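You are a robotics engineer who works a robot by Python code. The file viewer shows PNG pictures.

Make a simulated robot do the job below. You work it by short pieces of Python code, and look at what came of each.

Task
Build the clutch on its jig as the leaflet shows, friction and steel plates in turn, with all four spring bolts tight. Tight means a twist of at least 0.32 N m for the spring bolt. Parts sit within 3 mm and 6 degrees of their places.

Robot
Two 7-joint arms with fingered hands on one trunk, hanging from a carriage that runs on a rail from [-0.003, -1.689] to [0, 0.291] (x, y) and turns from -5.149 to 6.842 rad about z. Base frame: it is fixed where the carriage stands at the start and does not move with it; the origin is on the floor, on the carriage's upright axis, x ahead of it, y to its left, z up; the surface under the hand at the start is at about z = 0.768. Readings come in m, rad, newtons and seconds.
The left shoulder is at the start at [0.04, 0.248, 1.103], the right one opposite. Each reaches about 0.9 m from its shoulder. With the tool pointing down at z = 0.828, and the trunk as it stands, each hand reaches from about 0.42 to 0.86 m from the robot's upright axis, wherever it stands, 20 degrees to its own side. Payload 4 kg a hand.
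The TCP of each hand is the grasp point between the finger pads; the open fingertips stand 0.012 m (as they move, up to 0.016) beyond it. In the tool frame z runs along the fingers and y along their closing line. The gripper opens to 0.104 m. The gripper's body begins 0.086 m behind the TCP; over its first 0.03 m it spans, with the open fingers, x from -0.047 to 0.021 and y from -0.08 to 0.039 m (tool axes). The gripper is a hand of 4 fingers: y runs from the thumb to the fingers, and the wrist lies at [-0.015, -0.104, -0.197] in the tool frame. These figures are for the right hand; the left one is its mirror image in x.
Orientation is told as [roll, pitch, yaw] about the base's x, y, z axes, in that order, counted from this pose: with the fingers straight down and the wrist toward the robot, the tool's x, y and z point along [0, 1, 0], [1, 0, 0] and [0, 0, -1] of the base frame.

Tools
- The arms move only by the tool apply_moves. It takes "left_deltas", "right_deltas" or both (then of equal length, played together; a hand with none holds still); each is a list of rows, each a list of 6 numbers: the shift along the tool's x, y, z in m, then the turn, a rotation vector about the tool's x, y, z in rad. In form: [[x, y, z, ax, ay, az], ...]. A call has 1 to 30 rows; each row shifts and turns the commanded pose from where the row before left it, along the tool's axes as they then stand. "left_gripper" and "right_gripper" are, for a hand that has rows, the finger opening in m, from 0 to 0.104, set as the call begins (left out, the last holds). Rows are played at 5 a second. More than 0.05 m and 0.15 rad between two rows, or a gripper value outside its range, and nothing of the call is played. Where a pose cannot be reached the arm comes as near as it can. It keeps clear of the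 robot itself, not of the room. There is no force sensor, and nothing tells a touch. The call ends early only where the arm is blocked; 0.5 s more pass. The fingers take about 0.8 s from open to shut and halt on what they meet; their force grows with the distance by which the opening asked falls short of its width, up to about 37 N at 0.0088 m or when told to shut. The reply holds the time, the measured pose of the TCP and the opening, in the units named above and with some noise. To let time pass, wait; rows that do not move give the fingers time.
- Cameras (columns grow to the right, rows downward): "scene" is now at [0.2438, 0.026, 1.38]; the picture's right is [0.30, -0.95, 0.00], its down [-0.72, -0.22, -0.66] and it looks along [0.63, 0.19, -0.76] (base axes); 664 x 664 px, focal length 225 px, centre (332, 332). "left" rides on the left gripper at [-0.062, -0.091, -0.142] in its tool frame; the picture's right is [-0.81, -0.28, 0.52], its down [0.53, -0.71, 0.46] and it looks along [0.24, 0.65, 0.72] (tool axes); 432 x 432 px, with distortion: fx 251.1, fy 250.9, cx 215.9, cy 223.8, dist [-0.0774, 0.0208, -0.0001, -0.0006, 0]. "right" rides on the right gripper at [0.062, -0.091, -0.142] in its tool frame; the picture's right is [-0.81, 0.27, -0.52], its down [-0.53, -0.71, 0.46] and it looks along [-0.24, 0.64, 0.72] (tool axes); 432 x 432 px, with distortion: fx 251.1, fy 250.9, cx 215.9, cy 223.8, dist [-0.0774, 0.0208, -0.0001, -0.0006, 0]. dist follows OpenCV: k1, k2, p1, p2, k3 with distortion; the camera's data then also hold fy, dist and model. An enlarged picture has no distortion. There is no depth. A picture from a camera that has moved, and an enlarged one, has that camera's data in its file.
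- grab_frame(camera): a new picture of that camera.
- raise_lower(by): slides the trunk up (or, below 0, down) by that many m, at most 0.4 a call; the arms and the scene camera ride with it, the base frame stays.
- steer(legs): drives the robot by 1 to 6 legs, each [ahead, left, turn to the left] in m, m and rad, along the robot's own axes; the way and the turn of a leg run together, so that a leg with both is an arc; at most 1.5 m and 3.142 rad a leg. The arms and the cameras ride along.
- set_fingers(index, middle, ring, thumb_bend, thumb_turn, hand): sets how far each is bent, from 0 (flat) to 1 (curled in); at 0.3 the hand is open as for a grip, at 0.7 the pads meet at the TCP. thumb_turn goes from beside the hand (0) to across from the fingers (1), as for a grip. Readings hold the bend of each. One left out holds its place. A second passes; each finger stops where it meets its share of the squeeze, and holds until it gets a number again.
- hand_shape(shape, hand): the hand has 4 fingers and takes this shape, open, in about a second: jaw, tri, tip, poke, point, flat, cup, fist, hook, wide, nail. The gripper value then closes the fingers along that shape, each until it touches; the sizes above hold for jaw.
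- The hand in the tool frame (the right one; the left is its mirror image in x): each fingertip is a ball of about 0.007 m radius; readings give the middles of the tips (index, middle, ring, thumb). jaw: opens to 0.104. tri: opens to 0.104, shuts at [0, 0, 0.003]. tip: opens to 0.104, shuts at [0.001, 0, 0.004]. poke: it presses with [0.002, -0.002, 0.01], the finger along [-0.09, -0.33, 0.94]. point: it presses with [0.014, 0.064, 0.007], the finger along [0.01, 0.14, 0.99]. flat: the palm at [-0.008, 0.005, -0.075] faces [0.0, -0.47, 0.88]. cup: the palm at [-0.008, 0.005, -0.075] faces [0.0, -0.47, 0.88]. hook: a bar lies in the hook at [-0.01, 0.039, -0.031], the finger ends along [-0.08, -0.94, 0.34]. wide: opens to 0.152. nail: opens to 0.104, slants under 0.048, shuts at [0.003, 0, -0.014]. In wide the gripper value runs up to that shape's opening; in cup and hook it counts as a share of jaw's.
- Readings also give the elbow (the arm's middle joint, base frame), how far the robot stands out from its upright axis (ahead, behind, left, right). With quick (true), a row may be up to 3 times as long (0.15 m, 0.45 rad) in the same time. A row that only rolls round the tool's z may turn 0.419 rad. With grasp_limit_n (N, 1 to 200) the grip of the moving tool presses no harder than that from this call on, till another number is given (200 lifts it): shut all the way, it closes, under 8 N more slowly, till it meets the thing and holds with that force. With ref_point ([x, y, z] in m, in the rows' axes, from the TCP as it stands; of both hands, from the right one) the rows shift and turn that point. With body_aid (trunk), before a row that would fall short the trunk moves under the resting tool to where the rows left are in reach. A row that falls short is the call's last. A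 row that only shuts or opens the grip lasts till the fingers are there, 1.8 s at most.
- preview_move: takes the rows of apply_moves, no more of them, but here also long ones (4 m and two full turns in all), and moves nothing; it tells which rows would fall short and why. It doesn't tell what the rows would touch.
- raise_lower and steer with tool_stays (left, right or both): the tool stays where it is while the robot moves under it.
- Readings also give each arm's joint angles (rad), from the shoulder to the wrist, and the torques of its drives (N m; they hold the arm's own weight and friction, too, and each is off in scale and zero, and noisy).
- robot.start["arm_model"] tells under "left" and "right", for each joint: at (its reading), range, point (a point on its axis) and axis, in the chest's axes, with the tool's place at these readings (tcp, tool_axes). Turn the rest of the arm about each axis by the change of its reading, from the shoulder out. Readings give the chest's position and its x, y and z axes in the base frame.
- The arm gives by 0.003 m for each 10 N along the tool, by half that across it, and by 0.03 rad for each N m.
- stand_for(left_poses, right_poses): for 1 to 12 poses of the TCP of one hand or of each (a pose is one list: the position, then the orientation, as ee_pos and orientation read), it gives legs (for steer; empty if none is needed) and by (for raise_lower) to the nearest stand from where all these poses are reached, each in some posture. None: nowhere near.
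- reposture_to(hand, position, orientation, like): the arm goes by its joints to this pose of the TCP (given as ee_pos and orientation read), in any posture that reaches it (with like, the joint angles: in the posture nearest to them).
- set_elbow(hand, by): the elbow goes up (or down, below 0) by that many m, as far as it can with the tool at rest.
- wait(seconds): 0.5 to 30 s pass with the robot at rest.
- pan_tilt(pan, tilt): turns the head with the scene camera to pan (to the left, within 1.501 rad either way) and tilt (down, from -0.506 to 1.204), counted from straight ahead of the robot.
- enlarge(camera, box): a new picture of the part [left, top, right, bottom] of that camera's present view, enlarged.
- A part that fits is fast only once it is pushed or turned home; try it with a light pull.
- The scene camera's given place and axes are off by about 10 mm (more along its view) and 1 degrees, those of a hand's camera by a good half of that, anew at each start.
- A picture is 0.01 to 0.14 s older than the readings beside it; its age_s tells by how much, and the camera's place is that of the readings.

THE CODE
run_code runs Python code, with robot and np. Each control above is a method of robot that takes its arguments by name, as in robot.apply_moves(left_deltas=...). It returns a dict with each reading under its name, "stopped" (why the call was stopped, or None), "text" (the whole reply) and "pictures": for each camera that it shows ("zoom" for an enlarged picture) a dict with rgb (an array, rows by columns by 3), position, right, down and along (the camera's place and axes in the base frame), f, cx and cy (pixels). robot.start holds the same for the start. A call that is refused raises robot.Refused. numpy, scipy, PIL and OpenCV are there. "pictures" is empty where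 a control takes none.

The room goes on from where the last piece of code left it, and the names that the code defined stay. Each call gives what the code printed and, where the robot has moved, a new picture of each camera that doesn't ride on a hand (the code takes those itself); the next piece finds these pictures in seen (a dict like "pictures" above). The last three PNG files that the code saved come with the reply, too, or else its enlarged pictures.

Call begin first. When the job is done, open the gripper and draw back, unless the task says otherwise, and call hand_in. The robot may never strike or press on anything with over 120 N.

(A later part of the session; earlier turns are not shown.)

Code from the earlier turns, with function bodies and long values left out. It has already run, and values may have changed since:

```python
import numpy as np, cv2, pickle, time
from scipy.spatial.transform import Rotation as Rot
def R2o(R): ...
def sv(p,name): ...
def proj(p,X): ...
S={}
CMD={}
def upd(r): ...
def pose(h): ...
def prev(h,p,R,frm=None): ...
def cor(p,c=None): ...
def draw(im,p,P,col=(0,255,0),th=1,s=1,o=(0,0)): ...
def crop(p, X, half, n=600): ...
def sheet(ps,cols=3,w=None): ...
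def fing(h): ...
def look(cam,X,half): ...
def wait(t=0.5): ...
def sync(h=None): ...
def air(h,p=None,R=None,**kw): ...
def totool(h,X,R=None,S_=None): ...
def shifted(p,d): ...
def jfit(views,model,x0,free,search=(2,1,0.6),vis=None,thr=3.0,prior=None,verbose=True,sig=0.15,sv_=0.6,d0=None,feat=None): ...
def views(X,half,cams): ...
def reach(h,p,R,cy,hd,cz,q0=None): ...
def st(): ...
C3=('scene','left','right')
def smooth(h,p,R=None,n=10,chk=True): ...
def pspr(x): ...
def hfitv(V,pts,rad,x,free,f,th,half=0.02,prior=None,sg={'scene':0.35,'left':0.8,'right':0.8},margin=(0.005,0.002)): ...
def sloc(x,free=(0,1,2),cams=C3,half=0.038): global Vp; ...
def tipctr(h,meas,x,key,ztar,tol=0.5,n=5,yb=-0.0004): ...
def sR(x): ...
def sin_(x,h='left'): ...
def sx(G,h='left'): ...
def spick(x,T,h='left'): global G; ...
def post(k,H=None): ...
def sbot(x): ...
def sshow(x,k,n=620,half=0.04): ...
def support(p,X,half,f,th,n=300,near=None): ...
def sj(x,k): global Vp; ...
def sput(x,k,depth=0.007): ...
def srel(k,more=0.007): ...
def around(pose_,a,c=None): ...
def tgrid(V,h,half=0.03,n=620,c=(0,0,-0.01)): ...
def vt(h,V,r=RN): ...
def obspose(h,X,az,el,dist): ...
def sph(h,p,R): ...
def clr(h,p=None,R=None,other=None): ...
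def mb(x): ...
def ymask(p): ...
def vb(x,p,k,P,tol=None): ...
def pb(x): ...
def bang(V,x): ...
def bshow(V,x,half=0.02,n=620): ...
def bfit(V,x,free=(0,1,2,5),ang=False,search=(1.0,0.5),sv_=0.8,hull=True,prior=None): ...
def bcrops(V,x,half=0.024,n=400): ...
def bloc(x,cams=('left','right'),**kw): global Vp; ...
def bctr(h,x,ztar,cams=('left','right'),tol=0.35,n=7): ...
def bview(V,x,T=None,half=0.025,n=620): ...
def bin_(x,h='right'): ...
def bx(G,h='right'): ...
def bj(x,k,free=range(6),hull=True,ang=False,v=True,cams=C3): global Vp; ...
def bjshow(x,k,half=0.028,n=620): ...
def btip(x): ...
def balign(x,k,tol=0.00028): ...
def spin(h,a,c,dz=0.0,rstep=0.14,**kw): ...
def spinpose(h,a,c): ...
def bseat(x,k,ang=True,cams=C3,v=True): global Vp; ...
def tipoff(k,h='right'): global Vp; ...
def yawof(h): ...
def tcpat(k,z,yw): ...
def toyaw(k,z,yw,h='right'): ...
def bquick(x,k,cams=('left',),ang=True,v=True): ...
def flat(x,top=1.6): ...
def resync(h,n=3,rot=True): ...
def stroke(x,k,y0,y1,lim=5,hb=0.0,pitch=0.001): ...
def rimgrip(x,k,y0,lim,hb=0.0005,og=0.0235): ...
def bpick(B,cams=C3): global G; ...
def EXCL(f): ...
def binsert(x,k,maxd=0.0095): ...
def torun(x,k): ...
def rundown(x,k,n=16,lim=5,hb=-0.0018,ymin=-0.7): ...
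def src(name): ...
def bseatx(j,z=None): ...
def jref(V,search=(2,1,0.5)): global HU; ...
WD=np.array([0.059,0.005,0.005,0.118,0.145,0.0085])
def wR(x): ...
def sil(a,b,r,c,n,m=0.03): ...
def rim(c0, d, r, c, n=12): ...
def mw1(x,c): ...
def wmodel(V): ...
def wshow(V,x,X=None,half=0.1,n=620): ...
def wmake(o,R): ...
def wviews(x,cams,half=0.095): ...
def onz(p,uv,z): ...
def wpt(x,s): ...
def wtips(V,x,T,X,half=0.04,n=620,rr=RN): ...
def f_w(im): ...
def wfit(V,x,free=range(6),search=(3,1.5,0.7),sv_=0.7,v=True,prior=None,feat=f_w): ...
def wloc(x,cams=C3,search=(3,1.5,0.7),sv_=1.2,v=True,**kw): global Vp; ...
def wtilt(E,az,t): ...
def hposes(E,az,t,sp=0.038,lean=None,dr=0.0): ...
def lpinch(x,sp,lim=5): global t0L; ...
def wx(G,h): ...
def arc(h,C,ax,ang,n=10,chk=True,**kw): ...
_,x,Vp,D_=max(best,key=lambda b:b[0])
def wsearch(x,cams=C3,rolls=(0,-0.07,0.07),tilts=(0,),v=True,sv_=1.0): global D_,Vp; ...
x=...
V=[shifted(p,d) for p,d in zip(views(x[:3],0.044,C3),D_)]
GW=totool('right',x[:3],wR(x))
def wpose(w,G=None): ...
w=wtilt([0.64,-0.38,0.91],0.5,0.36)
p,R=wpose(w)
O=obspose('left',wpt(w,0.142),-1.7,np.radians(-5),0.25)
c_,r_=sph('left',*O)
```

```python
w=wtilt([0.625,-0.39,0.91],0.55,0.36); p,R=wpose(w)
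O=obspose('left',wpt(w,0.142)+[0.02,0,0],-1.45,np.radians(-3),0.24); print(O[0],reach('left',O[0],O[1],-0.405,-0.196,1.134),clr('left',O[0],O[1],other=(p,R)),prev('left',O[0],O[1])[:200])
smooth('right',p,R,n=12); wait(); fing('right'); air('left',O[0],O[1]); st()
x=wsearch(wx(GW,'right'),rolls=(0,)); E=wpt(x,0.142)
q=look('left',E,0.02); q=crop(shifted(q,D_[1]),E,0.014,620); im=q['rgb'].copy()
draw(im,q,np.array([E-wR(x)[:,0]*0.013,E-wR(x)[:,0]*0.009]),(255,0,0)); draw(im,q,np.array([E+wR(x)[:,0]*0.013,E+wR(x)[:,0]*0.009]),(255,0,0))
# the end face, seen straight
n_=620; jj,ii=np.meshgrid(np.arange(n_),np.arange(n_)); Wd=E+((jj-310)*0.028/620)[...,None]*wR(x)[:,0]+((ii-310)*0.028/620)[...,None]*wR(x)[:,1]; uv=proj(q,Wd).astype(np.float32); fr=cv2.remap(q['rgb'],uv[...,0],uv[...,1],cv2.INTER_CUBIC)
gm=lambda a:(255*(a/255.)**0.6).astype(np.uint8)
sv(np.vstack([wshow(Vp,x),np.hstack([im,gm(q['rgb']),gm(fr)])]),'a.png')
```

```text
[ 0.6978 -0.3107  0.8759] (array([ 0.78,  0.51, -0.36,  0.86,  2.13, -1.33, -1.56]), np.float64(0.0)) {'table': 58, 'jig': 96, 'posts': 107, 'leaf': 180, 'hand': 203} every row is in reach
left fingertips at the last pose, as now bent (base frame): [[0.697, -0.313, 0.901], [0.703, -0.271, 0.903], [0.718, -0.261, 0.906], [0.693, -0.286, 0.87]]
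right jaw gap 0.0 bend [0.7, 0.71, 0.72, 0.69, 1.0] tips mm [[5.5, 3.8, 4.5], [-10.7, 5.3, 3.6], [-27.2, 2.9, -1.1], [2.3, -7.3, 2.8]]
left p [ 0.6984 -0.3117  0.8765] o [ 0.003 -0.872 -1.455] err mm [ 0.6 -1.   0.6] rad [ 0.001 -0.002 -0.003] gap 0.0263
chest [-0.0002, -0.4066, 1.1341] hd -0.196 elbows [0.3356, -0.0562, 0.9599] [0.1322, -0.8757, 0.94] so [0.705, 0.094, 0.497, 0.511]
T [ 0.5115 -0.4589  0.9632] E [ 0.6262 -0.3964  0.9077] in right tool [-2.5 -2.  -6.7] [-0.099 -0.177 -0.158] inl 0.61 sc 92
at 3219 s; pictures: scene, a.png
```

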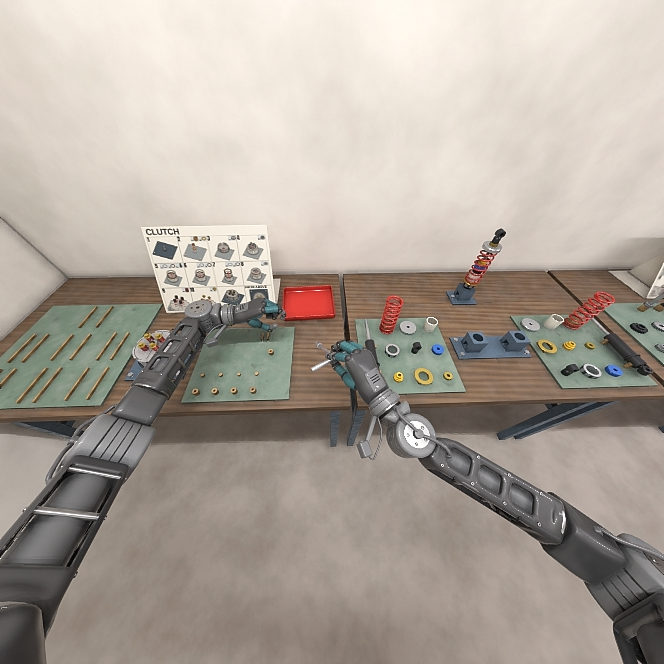

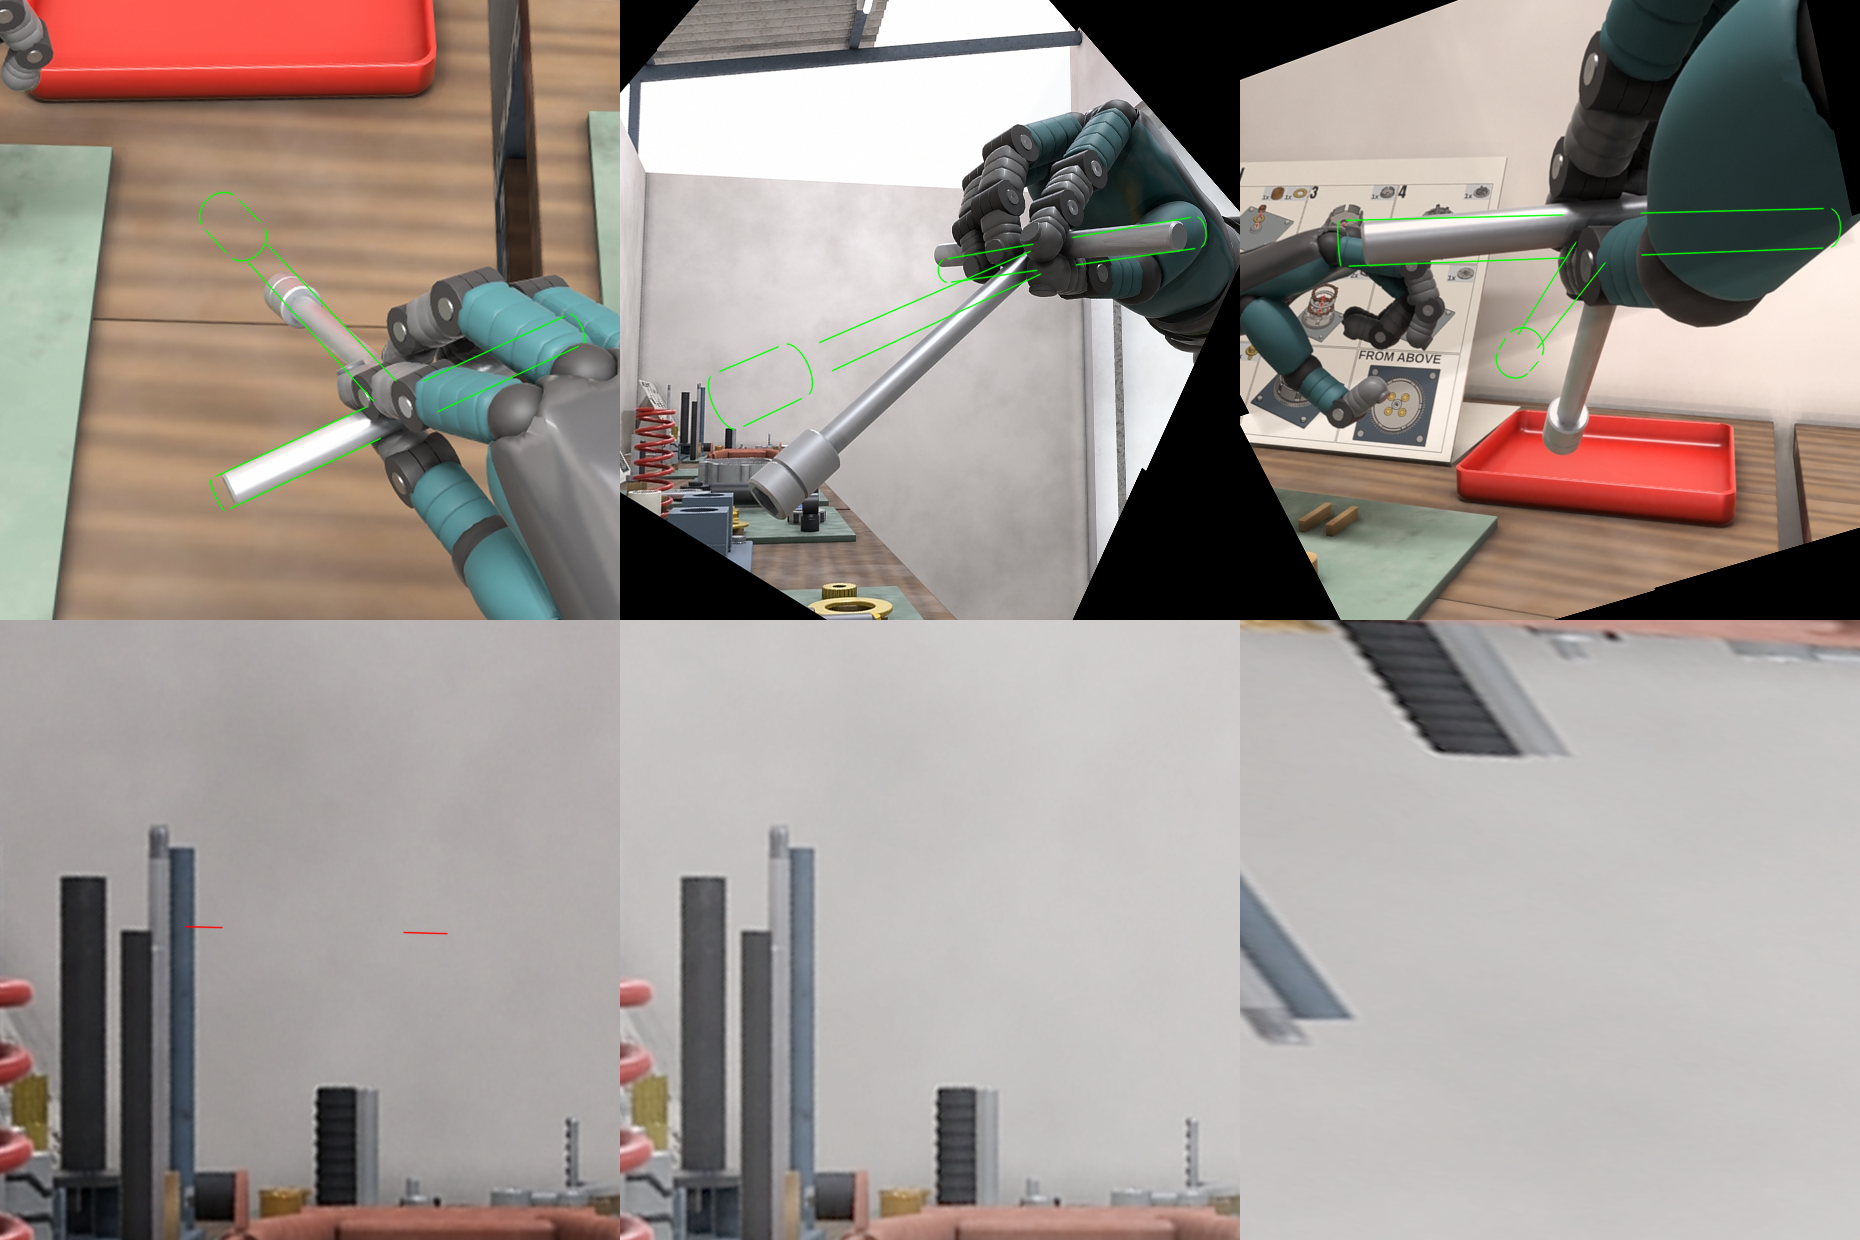

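```python
z=x.copy(); z[3:6]=Rot.from_matrix(wR(x)@Rot.from_rotvec([0.38,0,0]).as_matrix()).as_rotvec(); z[:3]-=wR(x)[:,0]*0.004
V=wviews(z,C3,half=0.11); best=[]
for tl in(-0.08,0,0.08):
  for ty in(-0.06,0.06):
    y=z.copy(); y[3:6]=Rot.from_matrix(wR(z)@Rot.from_rotvec([tl,ty,0]).as_matrix()).as_rotvec(); y,W_=wfit(V,y,search=(7,4,2.5,1.2,0.6),v=False,sv_=1.0); best.append((wfit.inl*wfit.n,y,W_,jfit.D.copy(),wfit.inl))
sc,x,Vp,D_,inl=max(best,key=lambda b:b[0]); g=totool('right',x[:3],wR(x)); print([int(b[0]) for b in best],x[:3].round(4),wpt(x,0.142).round(4),(g[0]*1000).round(1),Rot.from_matrix(g[1]).as_rotvec().round(3),inl)
V=[shifted(p,d) for p,d in zip(views(x[:3],0.044,C3),D_)]; b=wtips(V,x,None,x[:3],half=0.035)
sv(np.vstack([wshow(Vp,x),gm(b)]),'a.png')
```

```text
[346, 96, 139, 125, 151, 127] [ 0.5125 -0.4628  0.9657] [ 0.6147 -0.4189  0.8773] [-5.8  0.2 -9.4] [ 0.174 -0.26  -0.17 ] 0.7828054298642534
at 3219 s; pictures: a.png
```

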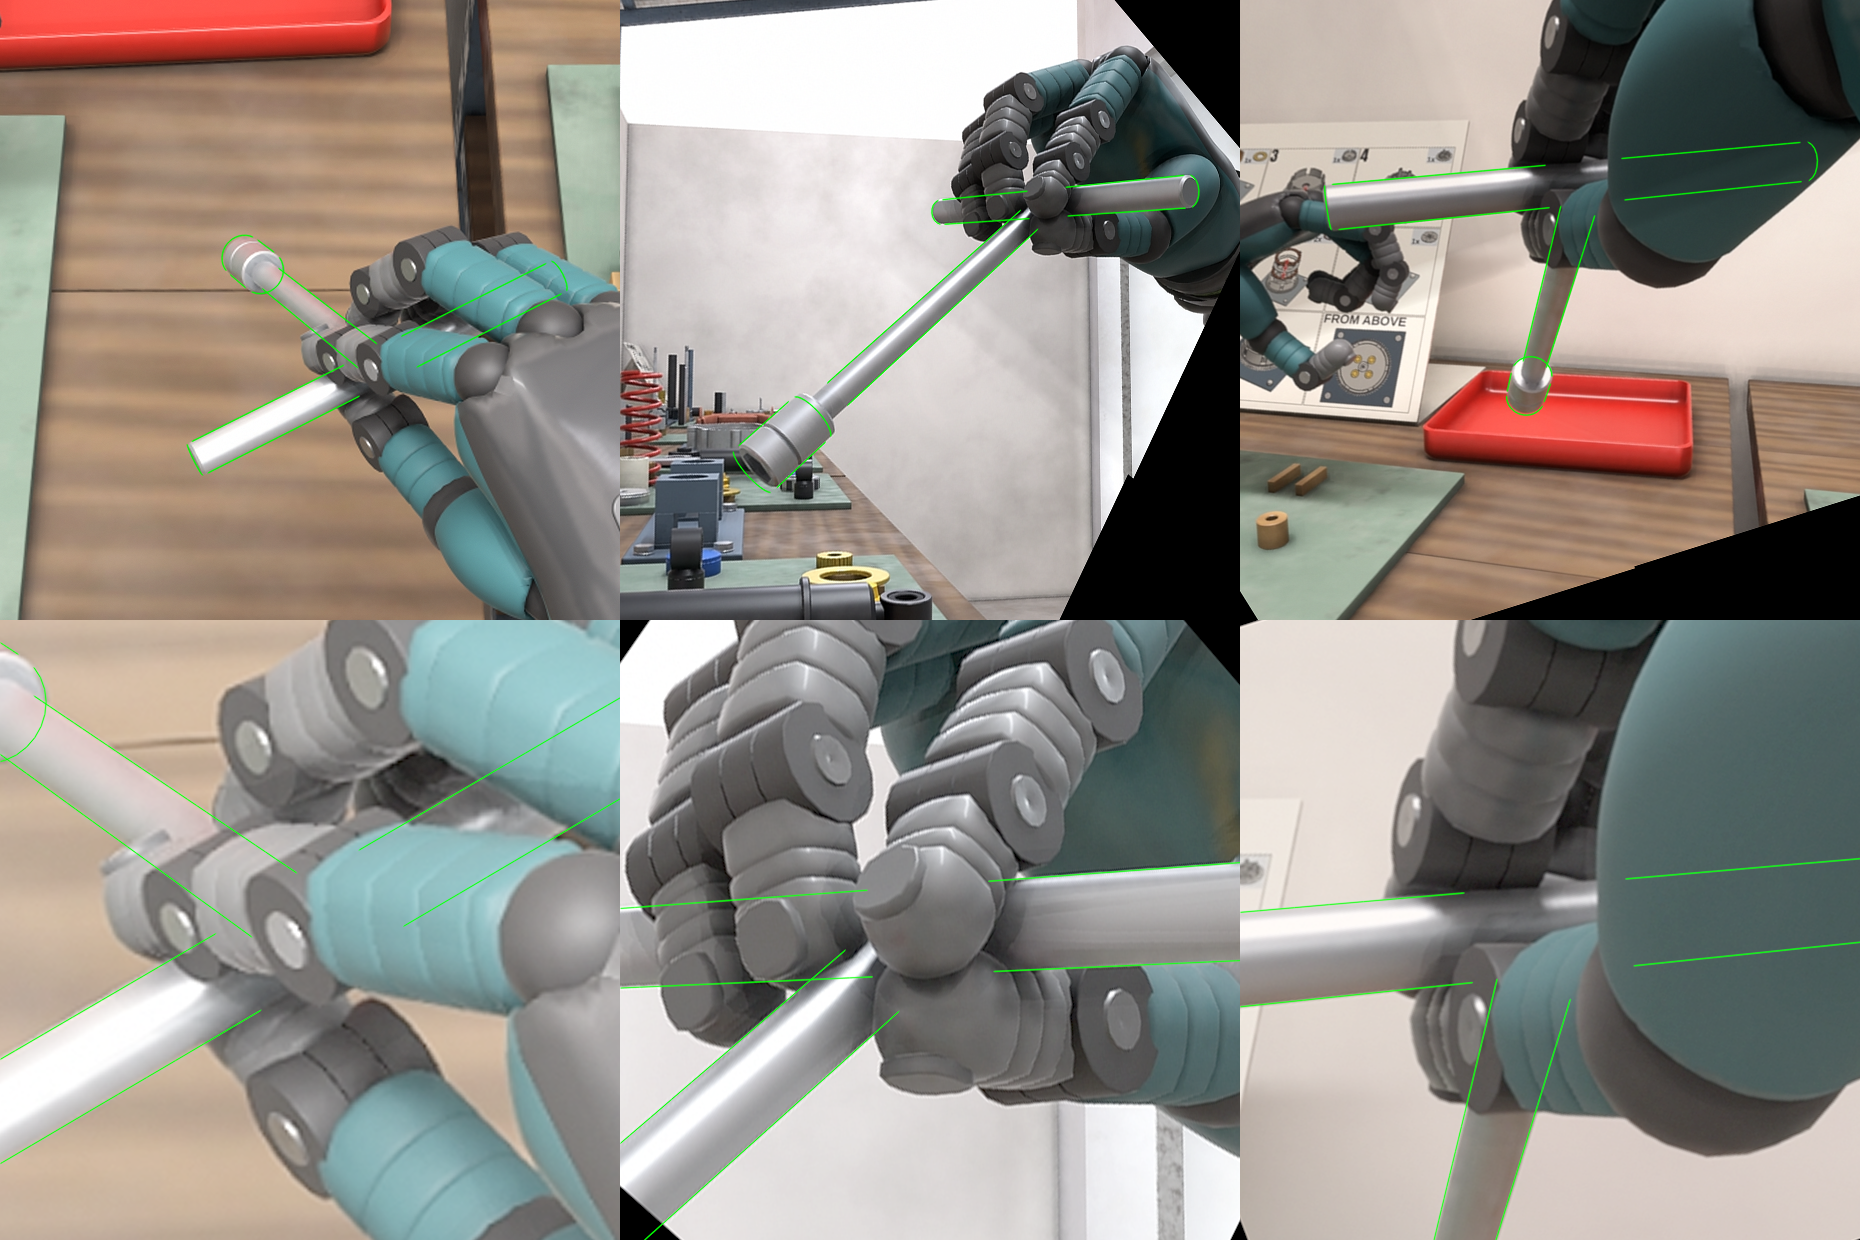

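```python
GW=totool('right',x[:3],wR(x)); sync()
air('left',[0.66,-0.22,0.90],[0,-0.45,-1.3],v=False)
E=wpt(x,0.142); smooth('right',CMD['right'][0]+[0.09,0.03,0.7685+0.004-E[2]],None,n=12); wait(); fing('right')
x=wsearch(wx(GW,'right'),rolls=(0,),tilts=(0,0.05,-0.05)); sv(wshow(Vp,x),'a.png')
```

```text
right jaw gap 0.0005 bend [0.71, 0.71, 0.72, 0.69, 1.0] tips mm [[8.9, 0.8, 2.8], [-11.4, 5.0, 2.2], [-25.7, -0.1, -2.1], [-2.0, -6.4, 2.4]]
T [ 0.6024 -0.4341  0.8602] E [ 0.7032 -0.3966  0.7674] in right tool [ -6.3  -2.3 -10.4] [ 0.221 -0.295 -0.192] inl 0.67 sc 154
at 3224 s; pictures: scene, a.png
```

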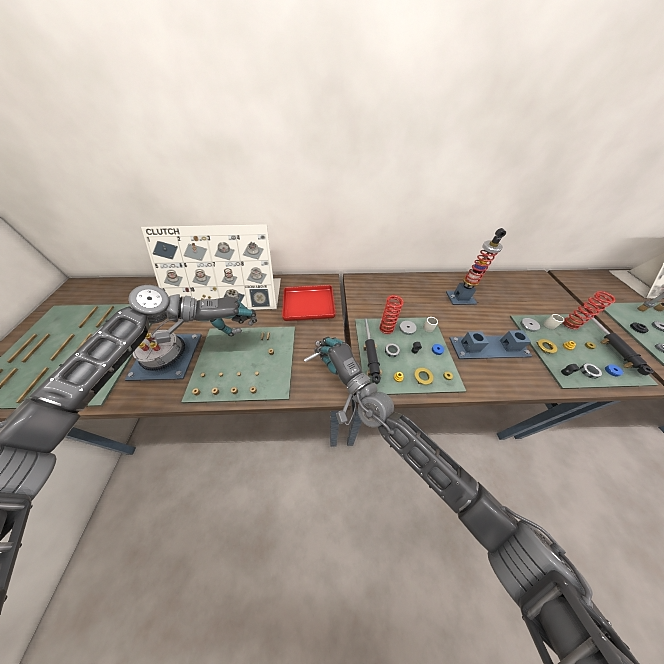

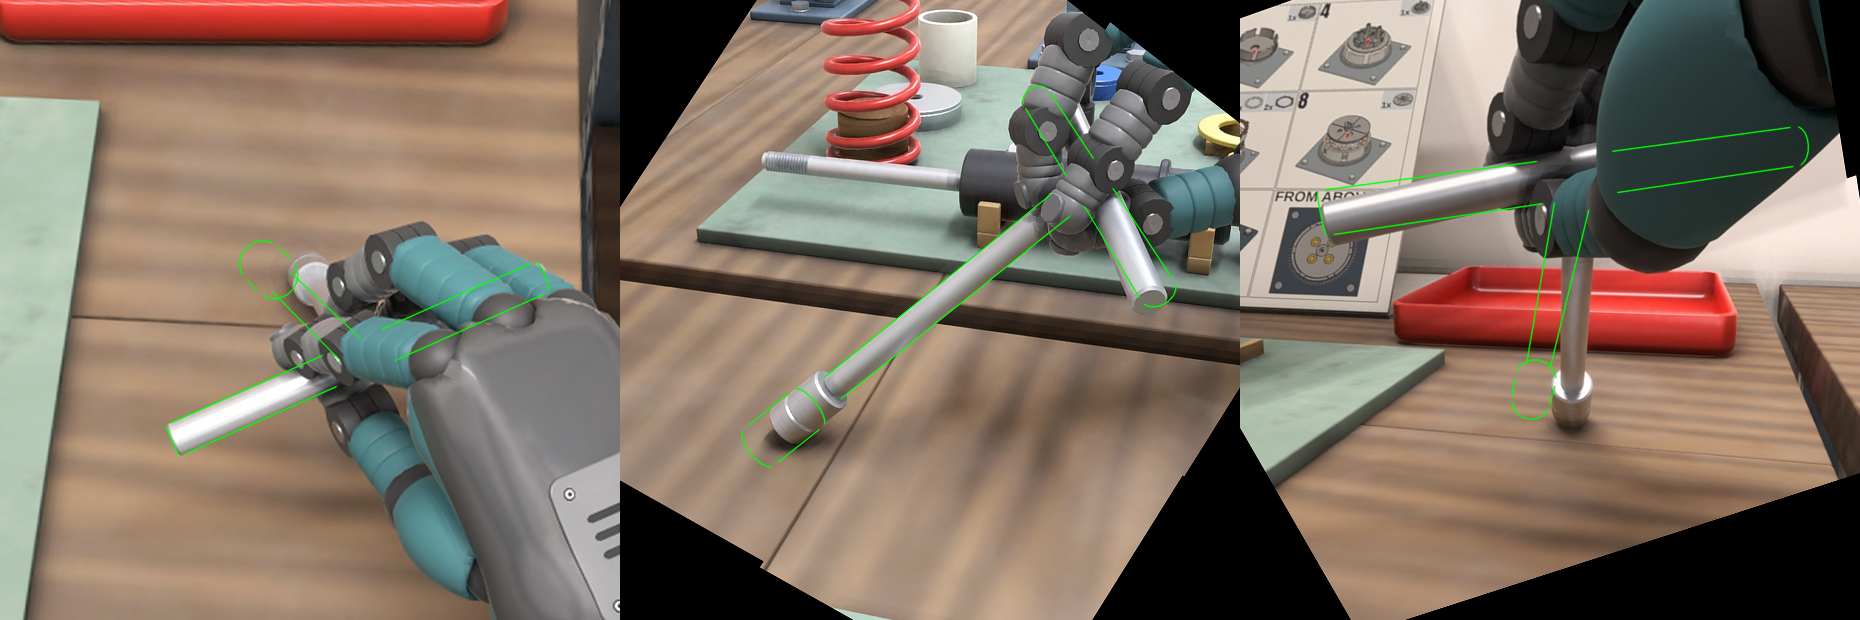

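```python
def wwide(x,cams=C3,rx=(0,),ry=(0,),rz=(0,),half=0.11,v=True):
    global Vp,D_
    V=wviews(x,cams,half=half); best=[]
    for a in rx:
      for b in ry:
        for c in rz:
          y=x.copy(); y[3:6]=Rot.from_matrix(wR(x)@Rot.from_rotvec([a,b,c]).as_matrix()).as_rotvec(); y,W_=wfit(V,y,search=(6,3.5,2,1.2,0.6),v=False,sv_=1.0); best.append((wfit.inl*wfit.n,y,W_,jfit.D.copy(),wfit.inl))
    sc,x,Vp,D_,inl=max(best,key=lambda b:b[0]); g=totool('right',x[:3],wR(x))
    if v: print([int(b[0]) for b in best],'T',x[:3].round(4),'E',wpt(x,WD[4]).round(4),'tool',(g[0]*1000).round(1),Rot.from_matrix(g[1]).as_rotvec().round(3),'inl %.2f'%inl)
    return x
x=wwide(x,rx=(0,0.06),ry=(-0.08,-0.16)); fing('right')
V=[shifted(p,d) for p,d in zip(views(x[:3],0.044,C3),D_)]; b=wtips(V,x,None,x[:3],half=0.035)
sv(np.vstack([wshow(Vp,x),gm(b)]),'a.png')
```

```text
[313, 121, 310, 313] T [ 0.6012 -0.4345  0.8616] E [ 0.7022 -0.4138  0.764 ] tool [ -5.7  -1.6 -12.2] [ 0.286 -0.399 -0.214] inl 0.72
right jaw gap 0.0005 bend [0.71, 0.71, 0.72, 0.69, 1.0] tips mm [[8.9, 0.8, 2.8], [-11.4, 5.0, 2.2], [-25.7, -0.1, -2.1], [-2.0, -6.4, 2.4]]
at 3224 s; pictures: a.png
```

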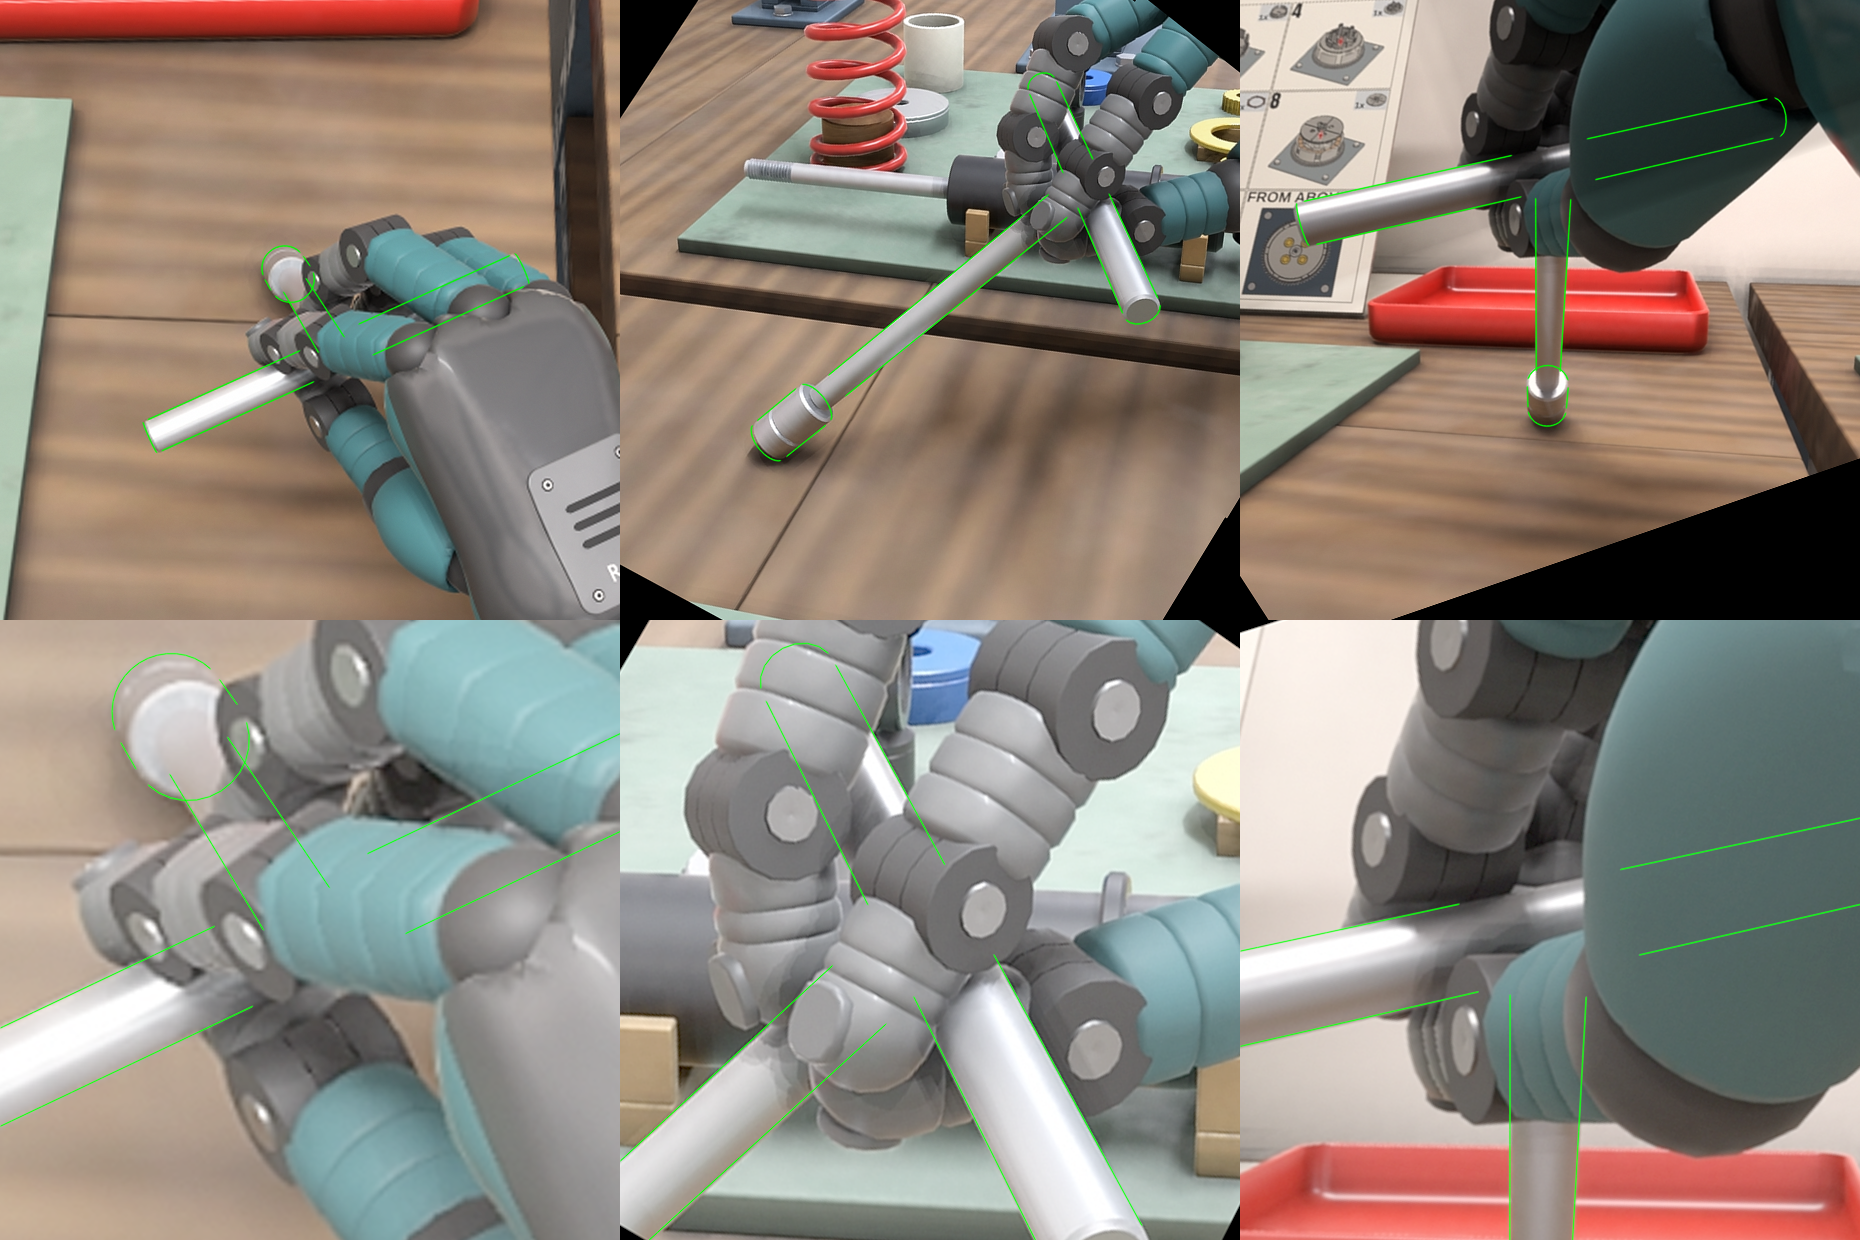

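```python
print(R2o(CMD['right'][1]),S['right_joint angles'],[ (k_,S[k_]) for k_ in S if 'right' in k_ and 'bend' in k_])
upd(robot.set_fingers(ring=0.76,hand='right')); fing('right'); x=wwide(x,rx=(0,),ry=(0,0.06))
upd(robot.set_fingers(middle=0.64,hand='right')); fing('right'); x=wwide(x,rx=(0,),ry=(0,0.06),rz=(0,0.1))
V=[shifted(p,d) for p,d in zip(views(x[:3],0.044,C3),D_)]; b=wtips(V,x,None,x[:3],half=0.035)
sv(np.vstack([wshow(Vp,x),gm(b)]),'a.png')
```

```text
[ 0.394 -1.044  0.256] [0.553, 0.342, -0.998, 1.538, -1.74, -0.187, 2.564] [('right_bend', [0.71, 0.71, 0.72, 0.69, 1.0])]
right fingers gap 0.0 bend [0.7, 0.71, 0.74, 0.69, 1.0] tips mm [[5.2, 2.1, 4.7], [-10.8, 4.8, 3.2], [-25.8, -1.5, -6.7], [-2.0, -6.4, 2.4]]
[303, 301] T [ 0.601  -0.4346  0.8619] E [ 0.7018 -0.4149  0.7639] tool [ -5.7  -1.3 -12.4] [ 0.289 -0.407 -0.205] inl 0.72
right fingers gap 0.0 bend [0.69, 0.66, 0.75, 0.69, 1.0] tips mm [[4.7, 3.8, 4.0], [-11.5, 14.1, 2.7], [-27.5, -4.1, -8.9], [-2.7, -4.1, 0.7]]
[120, 109, 95, 86] T [ 0.6029 -0.4361  0.8612] E [ 0.7017 -0.4194  0.7605] tool [ -7.8  -0.9 -11.8] [ 0.307 -0.425 -0.158] inl 0.58
at 3226 s; pictures: scene, a.png
```

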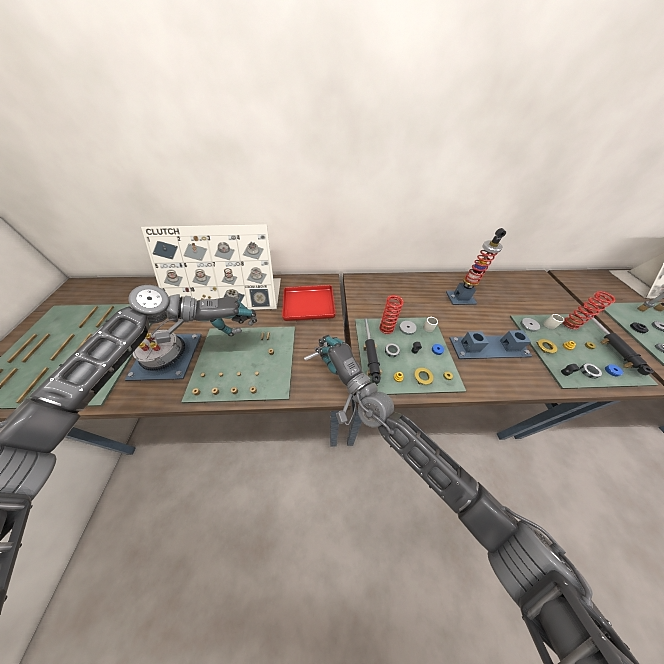

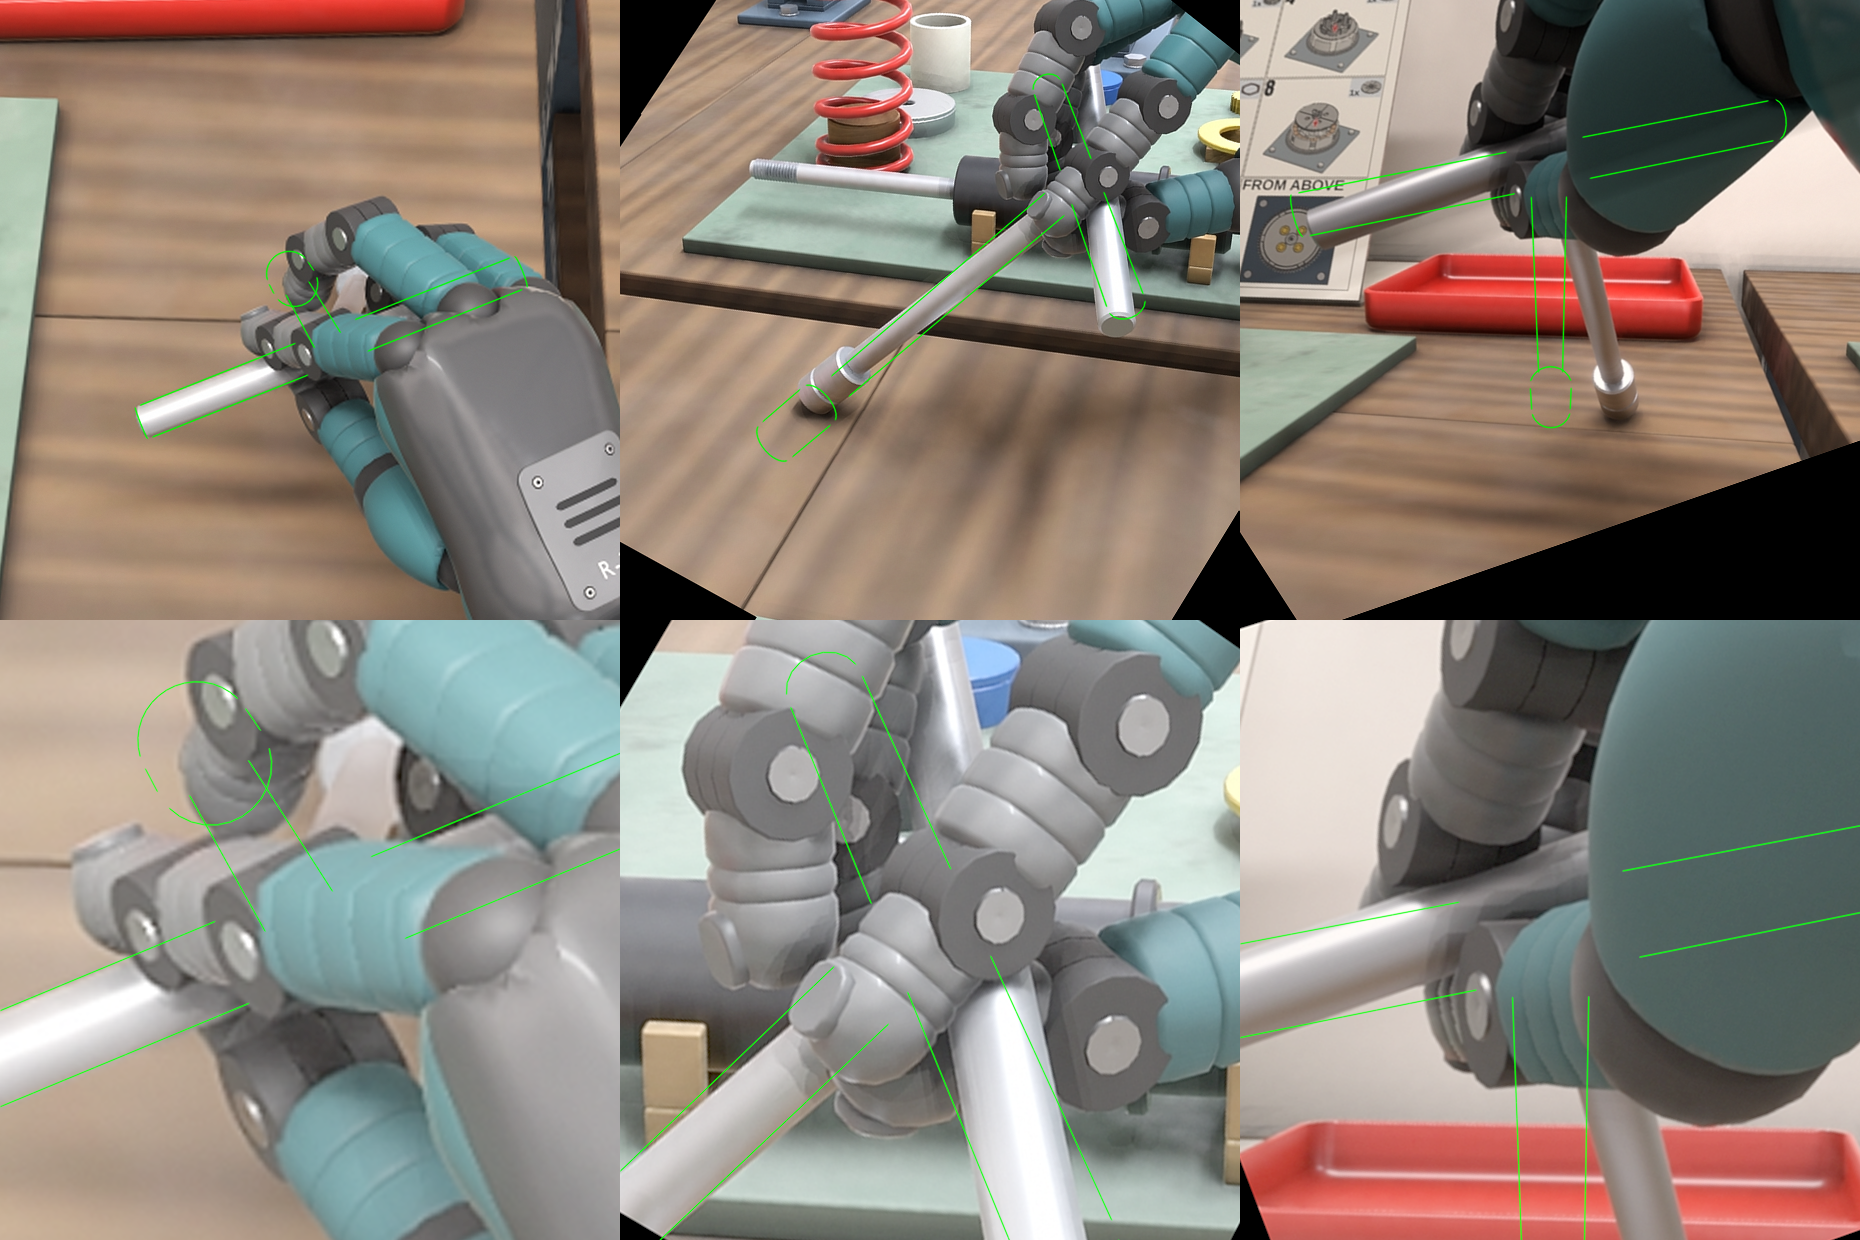

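```python
x=wwide(x,rx=(0,0.07),ry=(-0.12,-0.2),rz=(-0.05,-0.15)); g=totool('right',x[:3],wR(x)); print(g[1].round(2)); Rt=pose('right')[1]; print('gravity in tool',(Rt.T@[0,0,-1]).round(2)); fing('right')
V=[shifted(p,d) for p,d in zip(views(x[:3],0.044,C3),D_)]; b=wtips(V,x,None,x[:3],half=0.035)
sv(np.vstack([wshow(Vp,x),gm(b)]),'a.png')
```

```text
[164, 141, 182, 112, 232, 164, 315, 226] T [ 0.5998 -0.4357  0.8642] E [ 0.6999 -0.4464  0.7641] tool [ -5.2   0.3 -15.1] [ 0.363 -0.608 -0.19 ] inl 0.78
[[ 0.81  0.07 -0.59]
 [-0.28  0.92 -0.28]
 [ 0.52  0.39  0.76]]
gravity in tool [-0.19 -0.86  0.46]
right fingers gap 0.0 bend [0.69, 0.66, 0.75, 0.69, 1.0] tips mm [[4.7, 3.8, 4.0], [-11.5, 14.1, 2.7], [-27.5, -4.1, -8.9], [-2.7, -4.1, 0.7]]
at 3226 s; pictures: a.png
```

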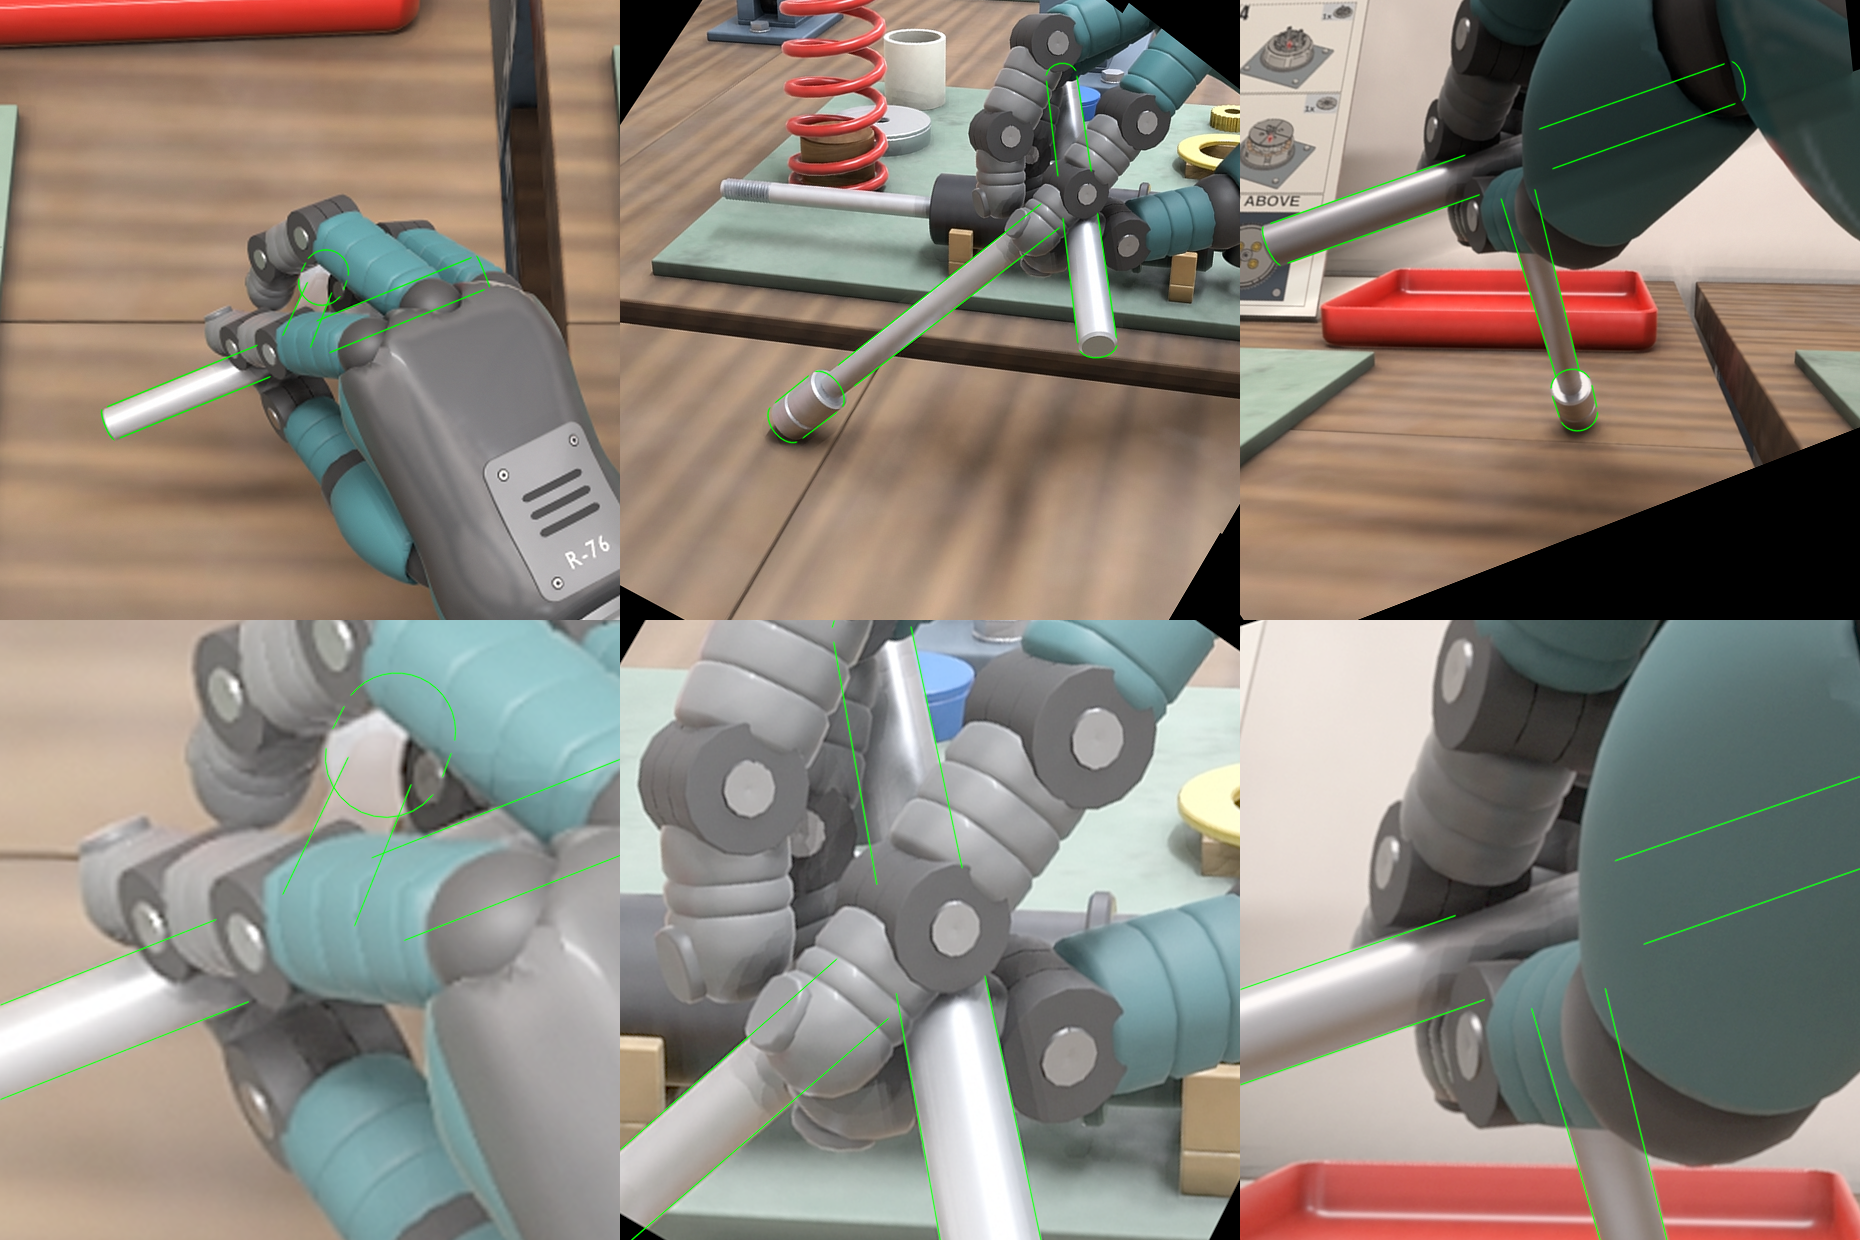

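```python
upd(robot.set_fingers(thumb_bend=0.45,hand='left')); ims=[]; FK={}
for b in(0.7,0.74,0.78,0.82,0.9,1.0):
    upd(robot.set_fingers(index=b,middle=0.5,ring=b,hand='left')); wait(); fing('left'); FK[b]=np.array(S['left_fingertips'])
    p,R=pose('left'); X=p+R@np.array([-0.013,0.012,-0.035]); q=cor(look('scene',X,0.075))
    n_=420; jj,ii=np.meshgrid(np.arange(n_),np.arange(n_)); s_=0.12/n_
    Wd=p+R[:,0]*-0.0135+(-0.045+jj*s_)[...,None]*R[:,1]+(-0.1+ii*s_)[...,None]*R[:,2]; uv=proj(q,Wd).astype(np.float32); im=cv2.remap(q['rgb'],uv[...,0],uv[...,1],cv2.INTER_CUBIC).copy()
    for v in np.arange(-40,80,20): j=int((v/1000+0.045)/s_); cv2.line(im,(j,0),(j,n_),(0,0,255),1); cv2.putText(im,str(v),(j+2,12),0,0.4,(255,255,0),1)
    for v in np.arange(-80,21,20): i=int((v/1000+0.1)/s_); cv2.line(im,(0,i),(n_,i),(0,0,255),1); cv2.putText(im,str(v),(2,i-2),0,0.4,(255,255,0),1)
    ims.append(im)
sv(sheet(ims,3),'a.png'); fing('right')
```

```text
left fingers gap 0.0271 bend [0.73, 0.58, 0.77, 0.55, 1.0] tips mm [[-5.2, -0.2, -0.3], [9.7, 26.2, -0.4], [25.9, -5.0, -16.5], [10.0, -38.6, 1.9]]
left fingers gap 0.0249 bend [0.74, 0.5, 0.74, 0.55, 1.0] tips mm [[-4.9, -1.6, -2.5], [11.1, 33.1, 3.1], [26.8, -0.2, -7.0], [10.0, -38.6, 1.9]]
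left fingers gap 0.0206 bend [0.78, 0.5, 0.78, 0.55, 1.0] tips mm [[-5.2, -8.9, -9.8], [11.1, 33.1, 3.1], [24.2, -9.1, -14.6], [10.0, -38.6, 1.9]]
left fingers gap 0.02 bend [0.82, 0.5, 0.82, 0.54, 1.0] tips mm [[-3.7, -15.2, -17.5], [11.1, 33.1, 3.1], [25.1, -14.2, -23.8], [10.0, -38.6, 1.9]]
left fingers gap 0.0331 bend [0.9, 0.5, 0.9, 0.54, 1.0] tips mm [[-4.3, -16.3, -38.0], [11.1, 33.1, 3.1], [24.2, -17.0, -44.5], [10.0, -38.6, 1.9]]
left fingers gap 0.0551 bend [1.0, 0.5, 1.0, 0.52, 1.0] tips mm [[-6.0, -4.6, -57.2], [11.1, 33.1, 3.1], [24.4, -8.9, -62.9], [9.8, -39.1, 0.8]]
right fingers gap 0.0 bend [0.69, 0.67, 0.75, 0.69, 1.0] tips mm [[4.7, 3.8, 4.0], [-11.2, 11.8, 2.3], [-26.5, -3.8, -10.0], [-2.7, -4.1, 0.7]]
at 3237 s; pictures: scene, a.png
```

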